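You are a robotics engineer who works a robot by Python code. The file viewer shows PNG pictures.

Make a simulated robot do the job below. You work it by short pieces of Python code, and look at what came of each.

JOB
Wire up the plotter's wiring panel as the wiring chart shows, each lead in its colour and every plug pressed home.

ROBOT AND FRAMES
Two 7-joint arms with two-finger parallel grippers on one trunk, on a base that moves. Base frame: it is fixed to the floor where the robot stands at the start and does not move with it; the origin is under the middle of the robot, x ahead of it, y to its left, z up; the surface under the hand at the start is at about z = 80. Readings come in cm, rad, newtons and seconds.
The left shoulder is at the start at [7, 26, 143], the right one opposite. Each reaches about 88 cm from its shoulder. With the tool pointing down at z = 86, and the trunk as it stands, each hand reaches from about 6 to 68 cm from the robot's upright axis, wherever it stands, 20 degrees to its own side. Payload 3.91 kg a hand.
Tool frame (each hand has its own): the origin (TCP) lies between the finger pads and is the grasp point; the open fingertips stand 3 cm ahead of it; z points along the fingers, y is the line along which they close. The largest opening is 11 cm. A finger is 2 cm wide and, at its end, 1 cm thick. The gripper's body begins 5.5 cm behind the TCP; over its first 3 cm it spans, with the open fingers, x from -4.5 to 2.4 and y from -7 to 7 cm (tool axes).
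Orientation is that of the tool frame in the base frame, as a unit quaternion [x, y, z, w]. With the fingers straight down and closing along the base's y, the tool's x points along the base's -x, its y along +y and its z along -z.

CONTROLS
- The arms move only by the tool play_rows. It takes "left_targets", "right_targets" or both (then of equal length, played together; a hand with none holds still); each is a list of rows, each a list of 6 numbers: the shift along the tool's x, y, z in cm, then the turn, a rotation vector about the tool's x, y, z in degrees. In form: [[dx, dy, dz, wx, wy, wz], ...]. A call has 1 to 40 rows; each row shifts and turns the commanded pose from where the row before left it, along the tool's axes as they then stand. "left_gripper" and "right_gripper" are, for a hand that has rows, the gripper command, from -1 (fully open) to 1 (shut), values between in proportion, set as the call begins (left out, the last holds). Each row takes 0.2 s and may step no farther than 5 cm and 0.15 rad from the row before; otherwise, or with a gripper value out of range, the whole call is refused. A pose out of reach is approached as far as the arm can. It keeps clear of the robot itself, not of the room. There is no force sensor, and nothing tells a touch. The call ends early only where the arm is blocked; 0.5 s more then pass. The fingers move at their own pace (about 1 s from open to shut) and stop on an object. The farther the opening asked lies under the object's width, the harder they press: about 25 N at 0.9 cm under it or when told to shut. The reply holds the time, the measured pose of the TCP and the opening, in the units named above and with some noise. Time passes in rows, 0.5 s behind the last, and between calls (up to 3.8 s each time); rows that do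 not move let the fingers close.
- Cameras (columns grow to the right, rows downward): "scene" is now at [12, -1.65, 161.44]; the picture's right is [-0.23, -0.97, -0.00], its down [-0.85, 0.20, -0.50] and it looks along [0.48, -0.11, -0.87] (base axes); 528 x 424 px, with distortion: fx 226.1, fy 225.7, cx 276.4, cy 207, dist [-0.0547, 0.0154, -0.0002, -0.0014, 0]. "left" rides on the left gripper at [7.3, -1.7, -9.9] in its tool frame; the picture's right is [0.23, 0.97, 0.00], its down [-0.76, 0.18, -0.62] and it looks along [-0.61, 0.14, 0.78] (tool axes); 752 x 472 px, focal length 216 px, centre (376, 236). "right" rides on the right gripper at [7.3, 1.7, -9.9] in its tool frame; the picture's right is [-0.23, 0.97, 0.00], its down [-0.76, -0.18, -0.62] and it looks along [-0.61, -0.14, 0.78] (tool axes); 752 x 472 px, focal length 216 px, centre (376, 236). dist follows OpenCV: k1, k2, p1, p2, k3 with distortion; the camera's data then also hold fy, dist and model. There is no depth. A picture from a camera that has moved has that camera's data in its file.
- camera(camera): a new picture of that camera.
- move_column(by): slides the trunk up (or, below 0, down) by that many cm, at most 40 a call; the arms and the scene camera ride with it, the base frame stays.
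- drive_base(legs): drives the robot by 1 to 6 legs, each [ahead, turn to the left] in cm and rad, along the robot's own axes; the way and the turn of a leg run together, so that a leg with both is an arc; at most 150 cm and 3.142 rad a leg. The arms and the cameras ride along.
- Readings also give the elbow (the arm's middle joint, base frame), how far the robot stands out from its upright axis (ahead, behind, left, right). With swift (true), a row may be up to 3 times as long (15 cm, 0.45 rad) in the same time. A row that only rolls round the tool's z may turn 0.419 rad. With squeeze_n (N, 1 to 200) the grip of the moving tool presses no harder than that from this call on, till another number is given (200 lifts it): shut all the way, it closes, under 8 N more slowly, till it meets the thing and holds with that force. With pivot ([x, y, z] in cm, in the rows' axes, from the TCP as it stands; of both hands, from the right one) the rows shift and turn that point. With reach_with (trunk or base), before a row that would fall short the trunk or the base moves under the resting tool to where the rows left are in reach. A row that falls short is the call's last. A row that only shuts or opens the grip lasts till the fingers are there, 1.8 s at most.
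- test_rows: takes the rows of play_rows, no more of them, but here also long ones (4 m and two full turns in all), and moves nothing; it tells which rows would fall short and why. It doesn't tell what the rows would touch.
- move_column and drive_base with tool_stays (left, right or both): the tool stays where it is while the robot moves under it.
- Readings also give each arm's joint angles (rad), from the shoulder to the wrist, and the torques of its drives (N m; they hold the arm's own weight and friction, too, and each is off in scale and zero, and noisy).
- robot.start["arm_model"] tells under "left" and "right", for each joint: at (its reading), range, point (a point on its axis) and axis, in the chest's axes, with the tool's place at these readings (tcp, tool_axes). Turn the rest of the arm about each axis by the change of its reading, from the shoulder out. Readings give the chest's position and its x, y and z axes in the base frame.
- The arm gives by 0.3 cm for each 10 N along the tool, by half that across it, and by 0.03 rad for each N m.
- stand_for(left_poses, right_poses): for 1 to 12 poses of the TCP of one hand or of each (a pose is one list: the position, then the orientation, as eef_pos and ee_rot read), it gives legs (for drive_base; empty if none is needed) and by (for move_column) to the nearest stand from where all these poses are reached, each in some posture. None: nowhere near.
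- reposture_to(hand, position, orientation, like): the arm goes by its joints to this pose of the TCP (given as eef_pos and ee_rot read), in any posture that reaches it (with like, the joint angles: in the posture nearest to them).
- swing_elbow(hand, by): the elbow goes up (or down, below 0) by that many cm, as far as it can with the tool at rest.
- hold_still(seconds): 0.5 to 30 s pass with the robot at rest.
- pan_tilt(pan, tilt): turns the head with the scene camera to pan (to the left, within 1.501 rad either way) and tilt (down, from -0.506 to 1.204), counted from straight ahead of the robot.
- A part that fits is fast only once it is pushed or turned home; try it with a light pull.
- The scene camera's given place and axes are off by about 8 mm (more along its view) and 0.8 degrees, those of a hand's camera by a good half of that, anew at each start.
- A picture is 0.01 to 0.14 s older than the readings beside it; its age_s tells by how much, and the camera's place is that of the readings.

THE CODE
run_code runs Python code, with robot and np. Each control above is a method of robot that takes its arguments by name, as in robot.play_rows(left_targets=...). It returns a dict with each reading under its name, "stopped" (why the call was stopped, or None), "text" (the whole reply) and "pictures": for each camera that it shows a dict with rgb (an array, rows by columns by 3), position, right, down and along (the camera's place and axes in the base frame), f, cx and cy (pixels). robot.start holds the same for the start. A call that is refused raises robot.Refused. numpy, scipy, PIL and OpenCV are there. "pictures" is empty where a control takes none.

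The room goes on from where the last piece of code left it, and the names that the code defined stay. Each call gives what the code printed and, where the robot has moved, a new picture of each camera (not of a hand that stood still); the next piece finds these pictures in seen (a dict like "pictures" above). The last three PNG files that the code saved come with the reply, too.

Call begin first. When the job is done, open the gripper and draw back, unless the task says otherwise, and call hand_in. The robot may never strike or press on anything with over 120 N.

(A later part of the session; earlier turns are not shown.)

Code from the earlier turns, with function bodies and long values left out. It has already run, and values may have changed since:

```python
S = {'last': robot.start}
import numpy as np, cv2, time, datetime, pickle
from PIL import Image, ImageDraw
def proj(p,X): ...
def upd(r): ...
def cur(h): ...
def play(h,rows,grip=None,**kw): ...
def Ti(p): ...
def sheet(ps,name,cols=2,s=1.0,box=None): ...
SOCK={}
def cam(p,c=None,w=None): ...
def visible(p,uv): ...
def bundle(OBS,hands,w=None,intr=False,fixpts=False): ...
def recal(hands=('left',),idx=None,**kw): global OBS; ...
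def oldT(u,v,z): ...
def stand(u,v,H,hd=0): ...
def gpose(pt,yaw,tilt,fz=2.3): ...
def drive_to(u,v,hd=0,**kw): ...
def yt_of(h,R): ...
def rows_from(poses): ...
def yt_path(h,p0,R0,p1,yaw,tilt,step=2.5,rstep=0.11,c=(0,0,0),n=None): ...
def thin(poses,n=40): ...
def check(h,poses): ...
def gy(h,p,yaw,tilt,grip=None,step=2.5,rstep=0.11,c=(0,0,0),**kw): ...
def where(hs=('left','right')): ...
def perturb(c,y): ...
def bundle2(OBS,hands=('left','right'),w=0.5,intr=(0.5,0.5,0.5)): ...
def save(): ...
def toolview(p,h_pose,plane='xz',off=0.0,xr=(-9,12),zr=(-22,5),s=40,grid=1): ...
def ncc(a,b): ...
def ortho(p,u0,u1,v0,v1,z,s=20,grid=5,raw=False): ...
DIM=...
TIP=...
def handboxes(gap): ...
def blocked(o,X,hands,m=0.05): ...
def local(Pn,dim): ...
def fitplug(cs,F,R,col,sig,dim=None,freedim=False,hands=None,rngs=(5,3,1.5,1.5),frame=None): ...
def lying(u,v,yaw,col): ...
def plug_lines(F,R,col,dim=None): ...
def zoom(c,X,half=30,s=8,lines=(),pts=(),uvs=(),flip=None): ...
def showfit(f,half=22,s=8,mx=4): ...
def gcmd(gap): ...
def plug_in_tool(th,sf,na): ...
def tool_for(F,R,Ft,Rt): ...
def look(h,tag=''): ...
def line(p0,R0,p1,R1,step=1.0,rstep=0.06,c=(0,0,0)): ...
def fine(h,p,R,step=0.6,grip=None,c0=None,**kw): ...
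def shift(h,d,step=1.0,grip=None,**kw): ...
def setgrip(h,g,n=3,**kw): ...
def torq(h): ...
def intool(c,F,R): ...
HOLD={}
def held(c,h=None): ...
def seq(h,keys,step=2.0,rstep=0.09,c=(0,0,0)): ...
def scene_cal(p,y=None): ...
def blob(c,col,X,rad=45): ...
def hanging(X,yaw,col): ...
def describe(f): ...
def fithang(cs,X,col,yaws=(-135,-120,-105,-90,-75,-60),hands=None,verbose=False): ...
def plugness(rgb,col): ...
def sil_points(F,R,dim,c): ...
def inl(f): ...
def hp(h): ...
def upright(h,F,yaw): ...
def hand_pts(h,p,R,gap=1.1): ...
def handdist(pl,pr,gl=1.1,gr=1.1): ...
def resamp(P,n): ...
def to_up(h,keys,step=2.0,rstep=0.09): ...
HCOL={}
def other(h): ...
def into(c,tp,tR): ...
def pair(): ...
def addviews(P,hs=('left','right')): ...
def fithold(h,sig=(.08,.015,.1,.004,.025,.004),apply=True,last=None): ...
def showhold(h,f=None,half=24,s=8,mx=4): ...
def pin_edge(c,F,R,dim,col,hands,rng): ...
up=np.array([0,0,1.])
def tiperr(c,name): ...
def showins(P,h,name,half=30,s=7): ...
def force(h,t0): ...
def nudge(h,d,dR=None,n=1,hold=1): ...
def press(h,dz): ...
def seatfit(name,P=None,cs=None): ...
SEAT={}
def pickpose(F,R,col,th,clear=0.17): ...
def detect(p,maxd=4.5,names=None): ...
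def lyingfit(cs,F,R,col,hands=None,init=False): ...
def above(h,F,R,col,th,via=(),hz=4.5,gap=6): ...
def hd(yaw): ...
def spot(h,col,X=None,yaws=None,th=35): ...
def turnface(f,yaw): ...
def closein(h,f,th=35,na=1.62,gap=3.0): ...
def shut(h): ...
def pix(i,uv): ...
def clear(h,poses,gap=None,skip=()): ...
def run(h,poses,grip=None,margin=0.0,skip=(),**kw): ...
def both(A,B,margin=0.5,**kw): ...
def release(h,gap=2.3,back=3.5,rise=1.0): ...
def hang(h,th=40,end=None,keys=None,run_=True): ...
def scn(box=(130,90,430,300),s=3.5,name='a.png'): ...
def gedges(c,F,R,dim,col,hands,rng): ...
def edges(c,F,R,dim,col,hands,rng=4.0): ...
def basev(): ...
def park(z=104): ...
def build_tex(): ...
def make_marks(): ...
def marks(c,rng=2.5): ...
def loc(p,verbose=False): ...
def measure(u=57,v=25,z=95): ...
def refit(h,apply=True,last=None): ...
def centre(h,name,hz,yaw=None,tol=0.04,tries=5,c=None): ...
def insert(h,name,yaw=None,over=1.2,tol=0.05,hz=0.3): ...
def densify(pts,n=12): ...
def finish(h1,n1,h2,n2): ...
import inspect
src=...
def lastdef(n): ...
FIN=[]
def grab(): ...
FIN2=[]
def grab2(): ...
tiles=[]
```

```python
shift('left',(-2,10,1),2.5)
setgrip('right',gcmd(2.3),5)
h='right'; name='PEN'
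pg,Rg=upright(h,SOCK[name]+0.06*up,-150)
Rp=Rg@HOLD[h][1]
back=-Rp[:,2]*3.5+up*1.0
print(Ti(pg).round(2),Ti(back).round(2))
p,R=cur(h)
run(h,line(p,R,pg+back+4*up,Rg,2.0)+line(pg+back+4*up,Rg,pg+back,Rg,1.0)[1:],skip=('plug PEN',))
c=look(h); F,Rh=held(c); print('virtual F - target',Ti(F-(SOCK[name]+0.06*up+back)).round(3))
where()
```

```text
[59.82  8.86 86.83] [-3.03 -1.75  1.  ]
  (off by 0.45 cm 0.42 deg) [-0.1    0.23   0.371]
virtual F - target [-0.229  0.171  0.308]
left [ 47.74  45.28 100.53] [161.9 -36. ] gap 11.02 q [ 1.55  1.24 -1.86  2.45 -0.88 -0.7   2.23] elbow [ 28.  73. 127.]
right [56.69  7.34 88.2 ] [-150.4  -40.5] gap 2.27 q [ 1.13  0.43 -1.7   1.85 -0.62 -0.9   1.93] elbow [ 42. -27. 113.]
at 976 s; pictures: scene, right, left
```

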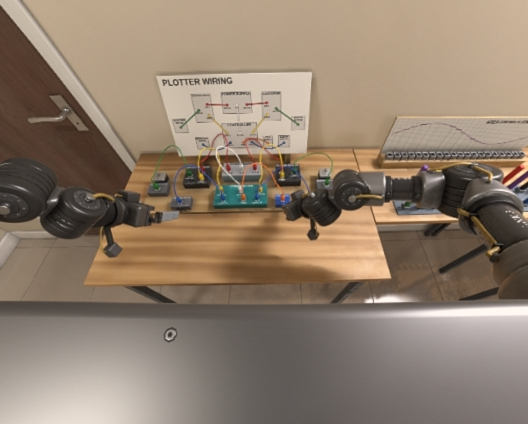

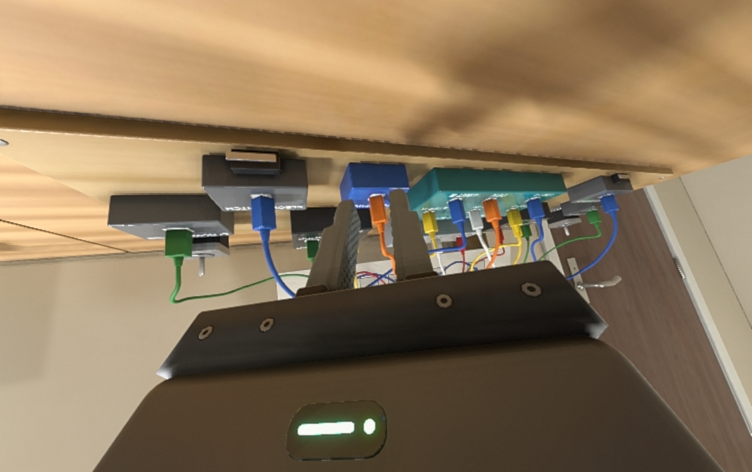

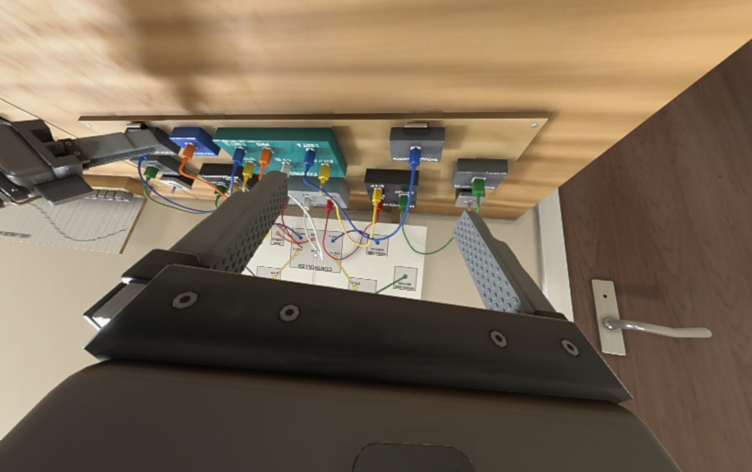

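```python
def servo_to(Ft,tries=4):
    for i in range(tries):
        c=look(h); F,Rh=held(c); e=Ti(F-Ft); print('  err',e.round(3))
        if np.abs(e).max()<0.06: break
        nudge(h,-e*(1 if i==0 else .8),n=max(1,int(np.ceil(np.linalg.norm(e)/0.6))),hold=2)
    return c
F0=SOCK[name]+0.06*up
servo_to(F0+back)
servo_to(F0+0.3*up)
c=servo_to(F0+0.02*up)
sheet([zoom(c,SOCK[name]+up,45,8)],'a.png',1)
```

```text
err [-0.229  0.171  0.308]
  err [ 0.042 -0.041 -0.016]
  err [-2.991 -1.791  0.684]
  err [-0.098 -0.039 -0.035]
  err [-0.079  0.099  0.037]
  err [ 0.036 -0.134 -0.067]
  err [ 0.057 -0.001  0.287]
  err [-0.007  0.022 -0.058]
at 981 s; pictures: scene, right, a.png
```

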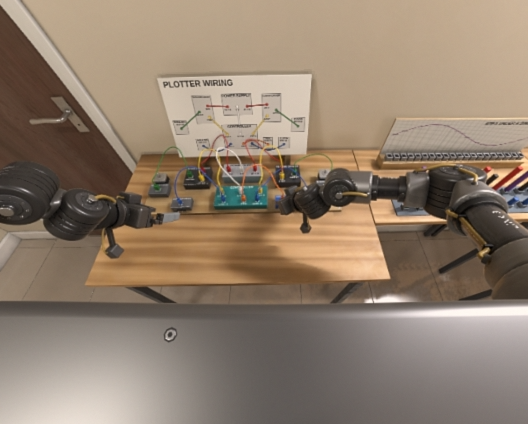

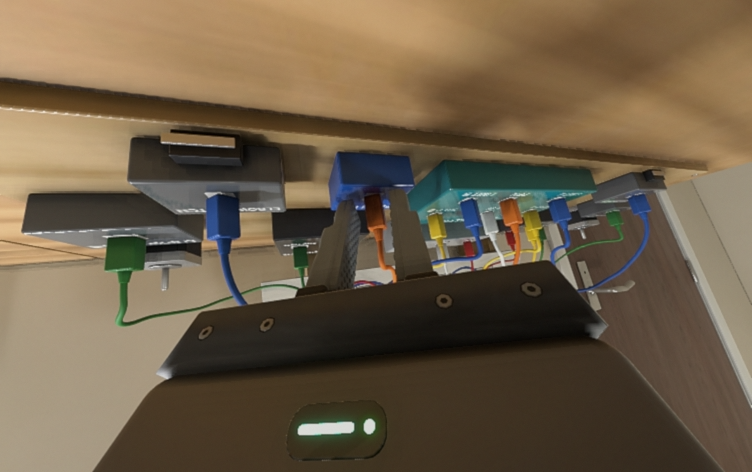

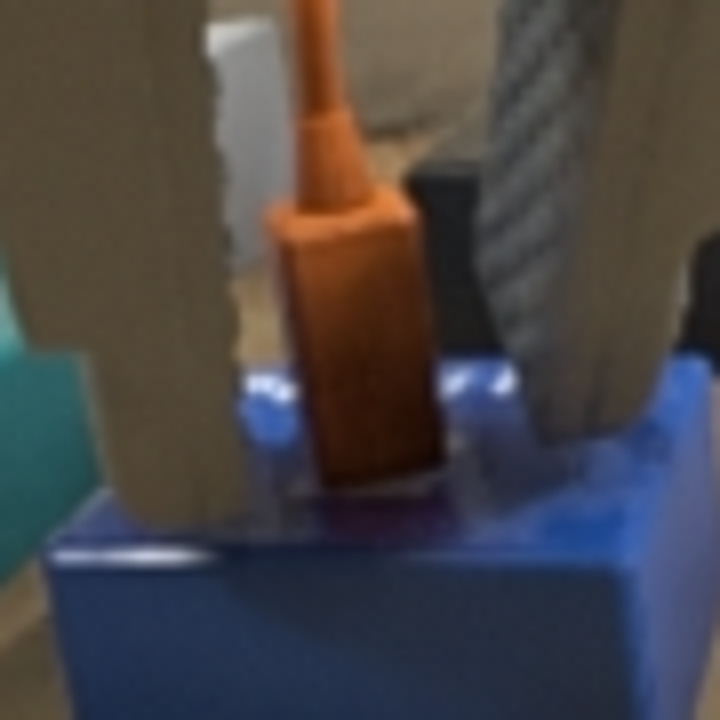

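```python
nudge(h,(0,0,0.15),n=1,hold=2)
setgrip(h,1,6)
c0=look(h); t0=np.mean([torq(h)]+[ (play(h,[[0]*6]),torq(h))[1] for _ in range(2)],0)
c0=look(h); F00,_=held(c0); print('gap',S['last'][h+'_finger_gap'],Ti(F00-SOCK[name]).round(3))
tiles=[zoom(c0,SOCK[name]+0.5*up,24,8)]
zc=0
for i in range(3):
    nudge(h,(0,0,0.1),n=1,hold=2); zc+=0.1
    c=look(h); F,_=held(c); f=force(h,t0); print('cmd +%.1f'%zc,'hand moved',Ti(F-F00).round(3),'force',f.round(1))
    tiles.append(zoom(c,SOCK[name]+0.5*up,24,8))
    if f[2]<-4.5: break
sheet(tiles,'a.png',4)
```

```text
gap 1.09 [-0.017  0.04   0.225]
cmd +0.1 hand moved [0.027 0.008 0.   ] force [-0.9  0.1 -1.6]
cmd +0.2 hand moved [ 0.023  0.004 -0.002] force [-1.9 -0.3 -4.7]
at 986 s; pictures: scene, right, a.png
```

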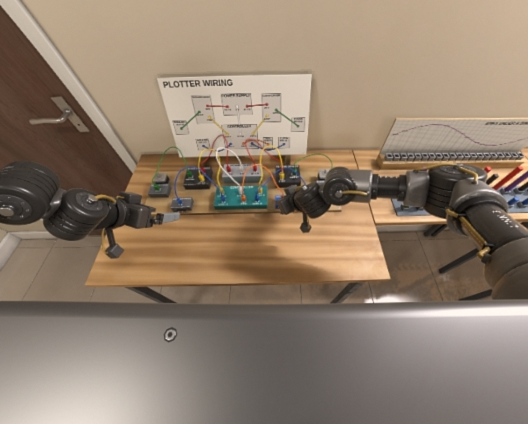

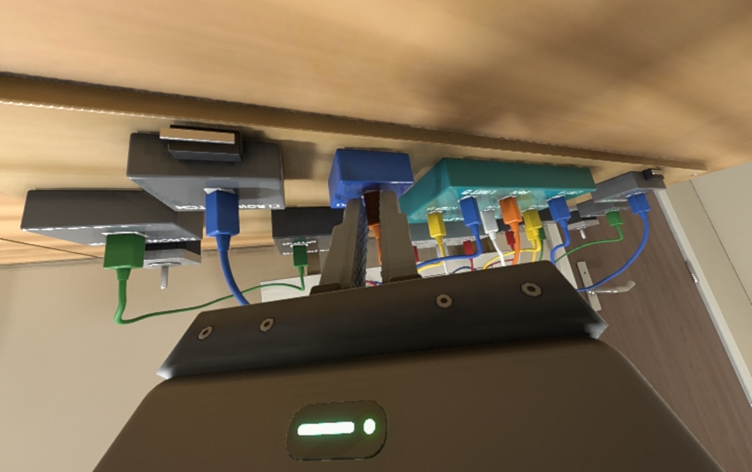

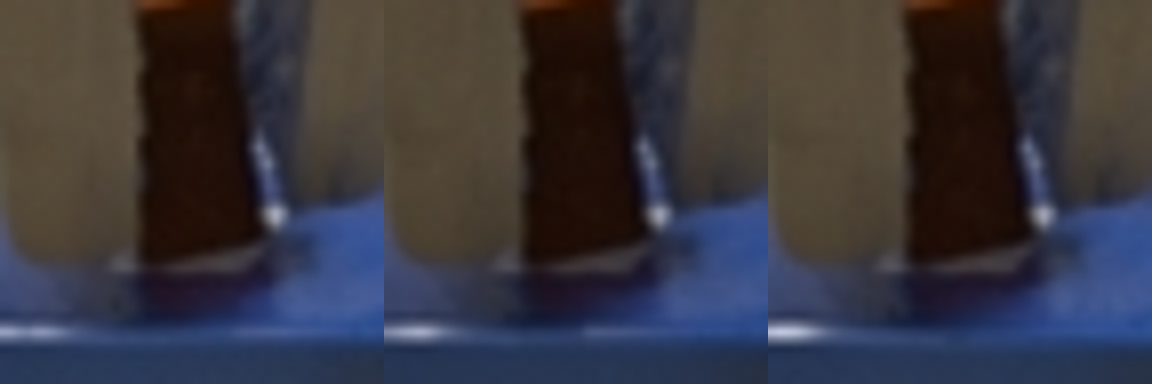

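```python
tiles=[zoom(c0,SOCK[name]+0.5*up,24,8)]
for d in (0.6,0.6,0.5):
    nudge(h,(0,0,-d),n=2,hold=2); zc-=d
    c=look(h); F,_=held(c); f=force(h,t0); print('cmd %.1f'%zc,'hand moved',Ti(F-F00).round(3),'force',f.round(1))
    if f[2]>28: break
tiles.append(zoom(c,SOCK[name]+0.5*up,24,8))
dz=Ti(F-F00)[2]
nudge(h,(0,0,-zc+min(dz,0)-0.1),n=3,hold=2); zc=min(dz,0)-0.1
c=look(h); F,_=held(c); print('unloaded',Ti(F-F00).round(3),force(h,t0).round(1)); tiles.append(zoom(c,SOCK[name]+0.5*up,24,8))
setgrip(h,gcmd(2.3),4); p,Rr=cur(h)
run(h,line(p,Rr,p+0.3*up,Rr,0.4)+line(p+0.3*up,Rr,p+back,Rr,1.0)[1:],skip=('plug PEN',))
tiles+=seatfit('PEN',cs=None)[:1]
sheet(tiles,'a.png',4)
```

```text
cmd -0.4 hand moved [ 0.045 -0.012 -0.003] force [-0.9  0.7  2.9]
cmd -1.0 hand moved [ 0.05   0.018 -0.019] force [ 3.3  1.8 10.4]
cmd -1.5 hand moved [ 0.084  0.039 -0.04 ] force [ 4.8  2.3 17.3]
unloaded [ 0.125  0.027 -0.039] [ 0.1 -0.5  2.9]
  PEN face above socket 0.100 +- 0.027 [14, 16]
at 992 s; pictures: scene, right, a.png
```

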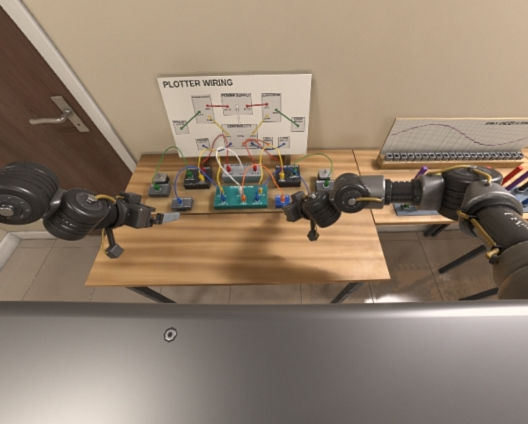

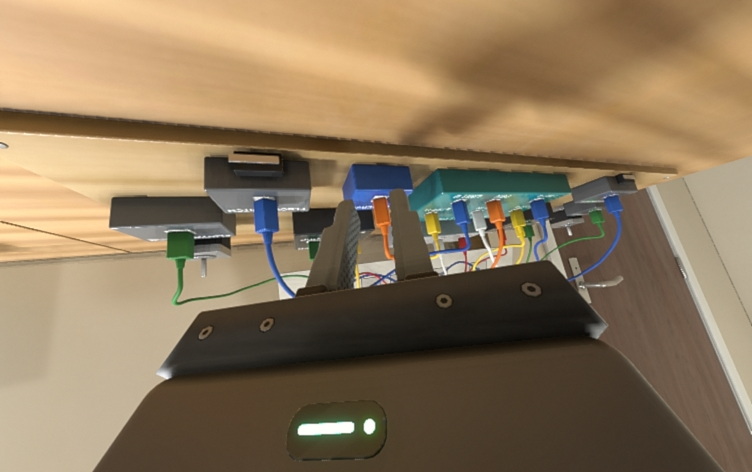

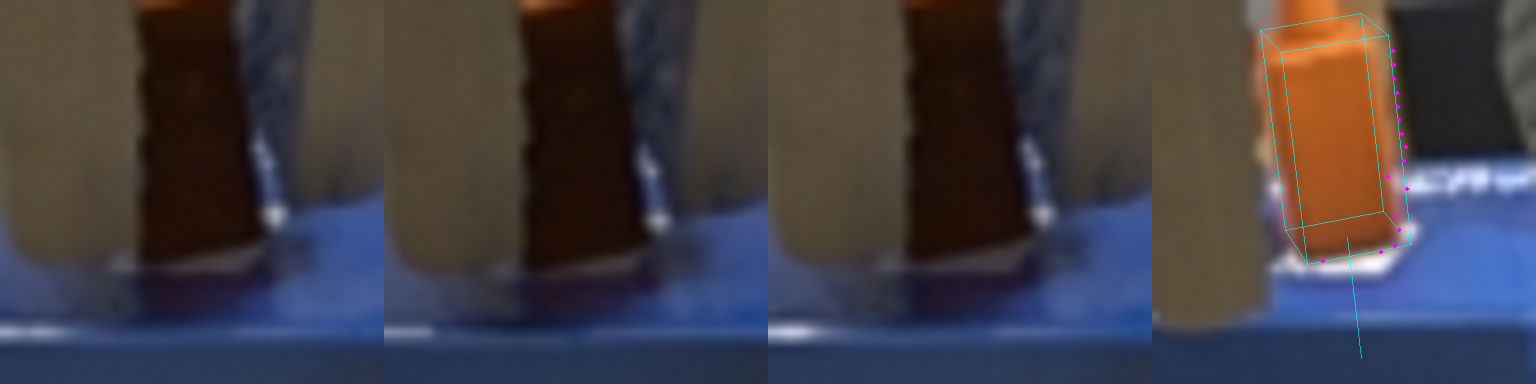

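```python
shift('right',(-7,-5,9),1.5)
print(seatfit('PEN') and '')
shift('right',(-6,-10,9),2.5); shift('left',(-5,3,5),2.5)
setgrip('right',-1,6); setgrip('left',-1,2)
upd(robot.hold_still(seconds=5))
where()
scn((130,65,350,225),6)
```

```text
PEN face above socket 0.154 +- 0.043 [15, 18]

Traceback (most recent call last):
  File "code121", line 3, in <module>
    shift('right',(-6,-10,9),2.5); shift('left',(-5,3,5),2.5)
    ~~~~~^^^^^^^^^^^^^^^^^^^^^^^^
Stop: right hand would fall short: row 4, 5, 6 (row 4: joint 3, 4 at its end (1 is at the shoulder); short by 0.9 cm and 0.0 rad; the last pose is in reach with the trunk moved by 10.0 cm; with reach_with the robot looks for a place from which the rows are in reach)
at 995 s; pictures: scene, right
```

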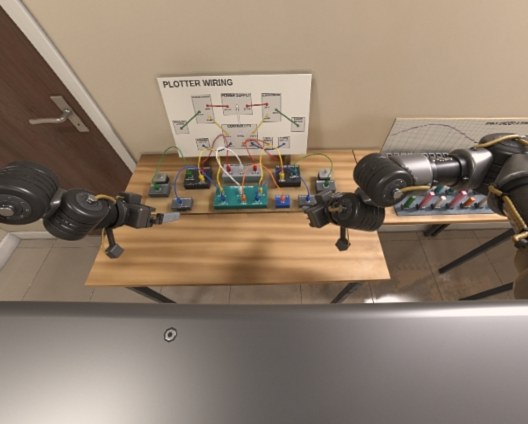

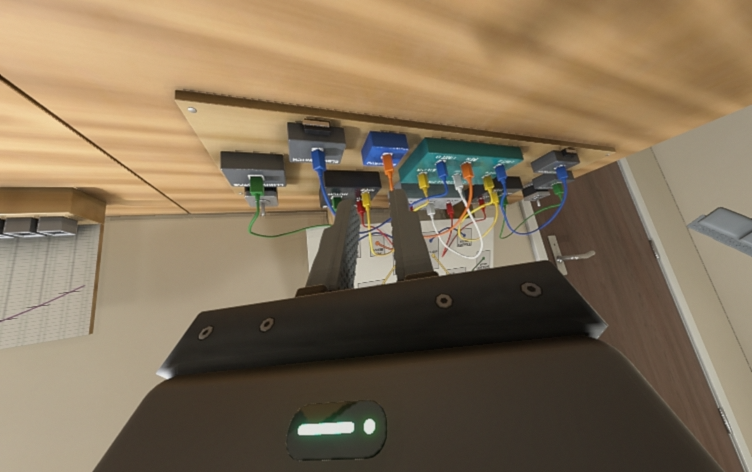

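```python
import cv2
cn=look('right')
old=[c for c in FIN if c['cam']=='right'][0]
def vplane(c,X,n=400,half=2.6):
    pos=np.asarray(c['position'] if 'position' in c else c['p']); d=X-pos; d[2]=0; d/=np.linalg.norm(d); r=np.cross(d,up)
    g=np.linspace(-half,half,n); A,B=np.meshgrid(g,-g)
    Pw=X+1.0*up-0.57*d+A[...,None]*r+B[...,None]*up
    uv=proj(c,Pw.reshape(-1,3)).reshape(n,n,2).astype(np.float32)
    return cv2.remap(np.asarray(c['rgb'],np.uint8),uv[...,0],uv[...,1],cv2.INTER_CUBIC)
a,b=vplane(old,SOCK['PEN']),vplane(cn,SOCK['PEN'])
e1,e2=vplane(old,SOCK['ES']),vplane(cn,SOCK['ES'])
def prof(im):
    s=im[:,185:215].astype(float).mean(1); return s
pa,pb=prof(a),prof(b)
def best(lo,hi):
    sc=[(np.sum(((pa[lo:hi]-pa[lo:hi].mean(0))-(pb[lo+k:hi+k]-pb[lo+k:hi+k].mean(0)))**2),k) for k in range(-20,21)]
    return min(sc)[1]*5.2/400
print('shift (cm, + = lower now): plug top',best(70,150),'plug foot',best(245,300),'box edge',best(320,378))
for im in (a,b,e1,e2): im[::40,::4]=(0,255,255)
sheet([a,b,e1,e2],'a.png',4); where()
```

```text
shift (cm, + = lower now): plug top 0.0 plug foot -0.013000000000000001 box edge -0.065
left [ 47.68  45.35 100.43] [161.9 -35.9] gap 11.02 q [ 1.53  1.24 -1.86  2.44 -0.85 -0.7   2.2 ] elbow [ 28.  73. 128.]
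right [49.81  2.08 96.9 ] [-150.4  -40.9] gap 2.29 q [ 1.3   0.52 -1.69  2.28 -1.12 -0.98  2.53] elbow [ 43. -30. 120.]
at 995 s; pictures: a.png
```

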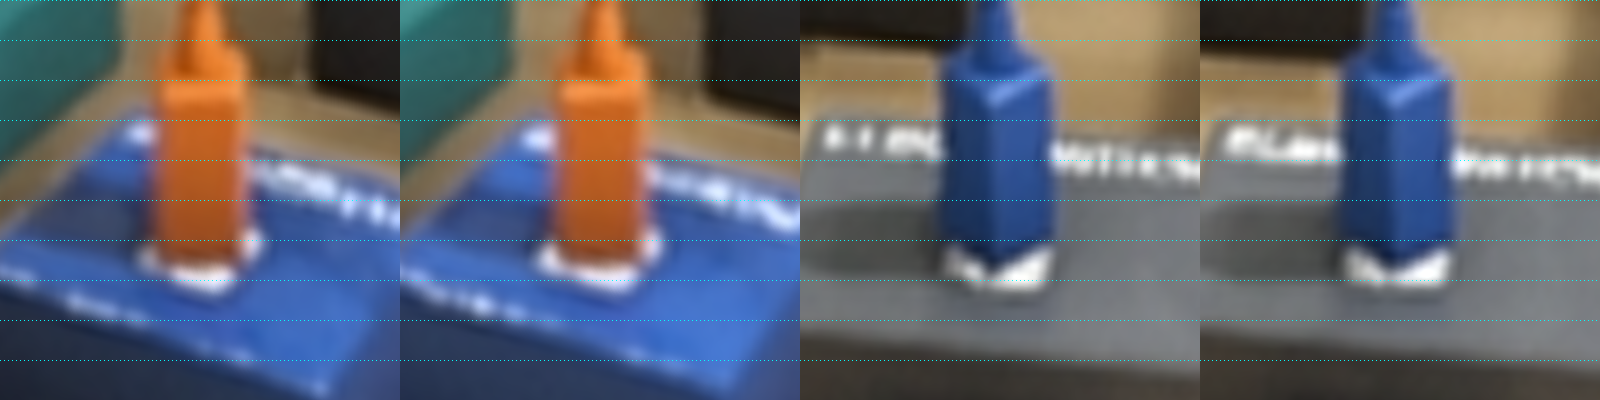

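```python
shift('right',(0,-8,1),2.5)
setgrip('right',-1,6)
r=upd(robot.move_column(by=10)); print(r['stopped'])
upd(robot.hold_still(seconds=5))
setgrip('left',-1,1); setgrip('right',-1,1)
where()
scn((135,45,350,205),6)
```

```text
None
left [ 47.66  45.36 110.52] [162.  -35.9] gap 11.02 q [ 1.52  1.24 -1.86  2.44 -0.84 -0.71  2.2 ] elbow [ 27.  74. 138.]
right [ 49.85  -5.92 108.07] [-150.4  -40.9] gap 10.96 q [ 1.24  0.83 -1.61  2.34 -0.91 -0.87  2.17] elbow [ 36. -40. 130.]
at 1005 s; pictures: scene, right, left, a.png
```

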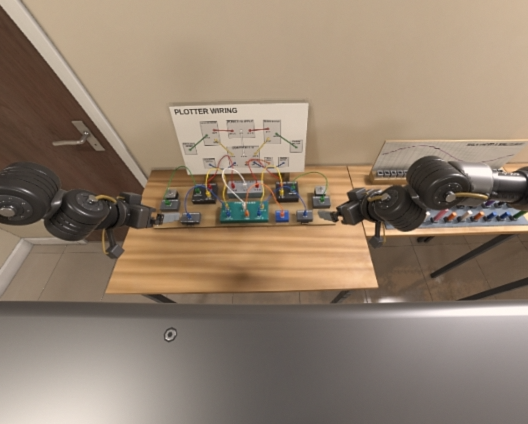

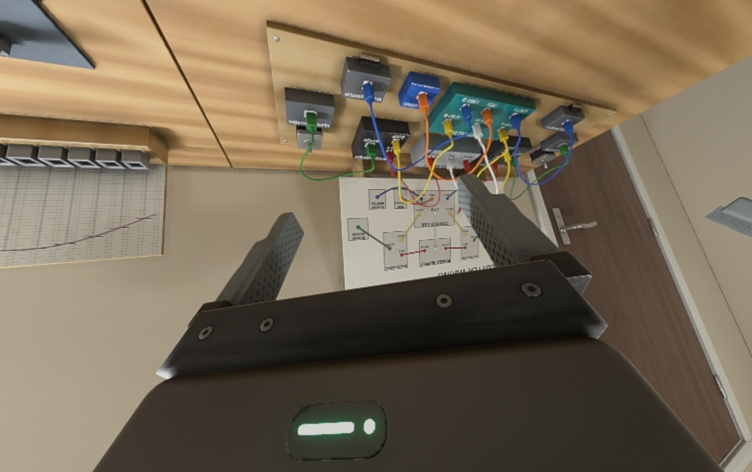

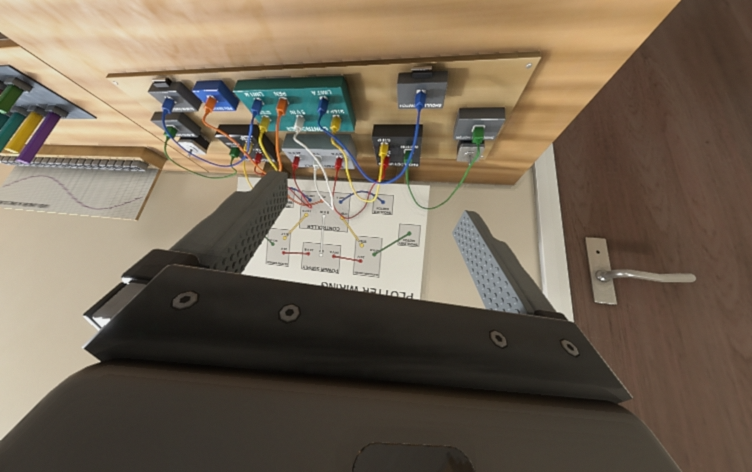

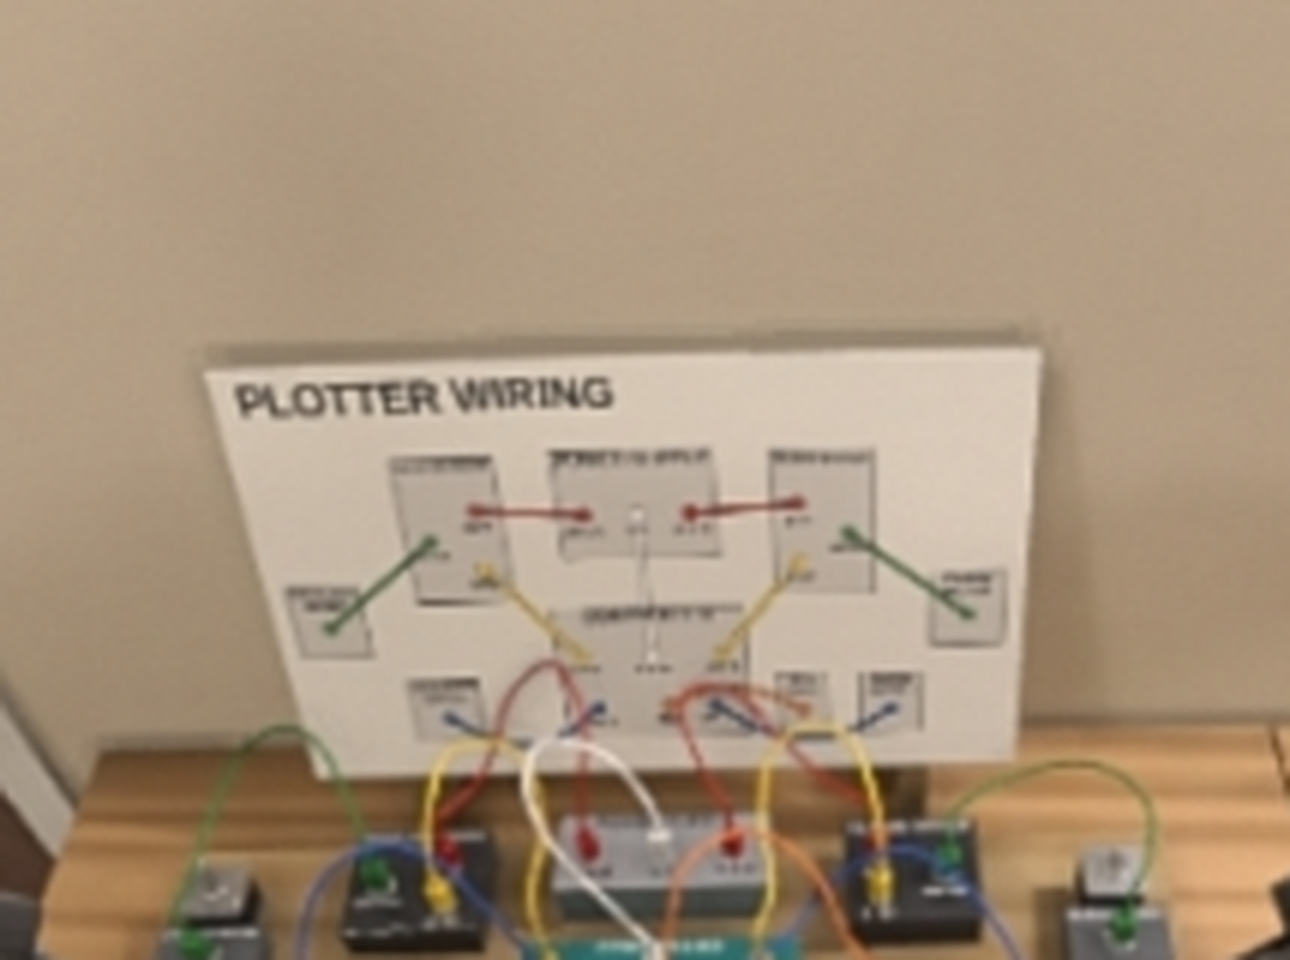

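Request:
hand_in()

```text
Handed in.
```

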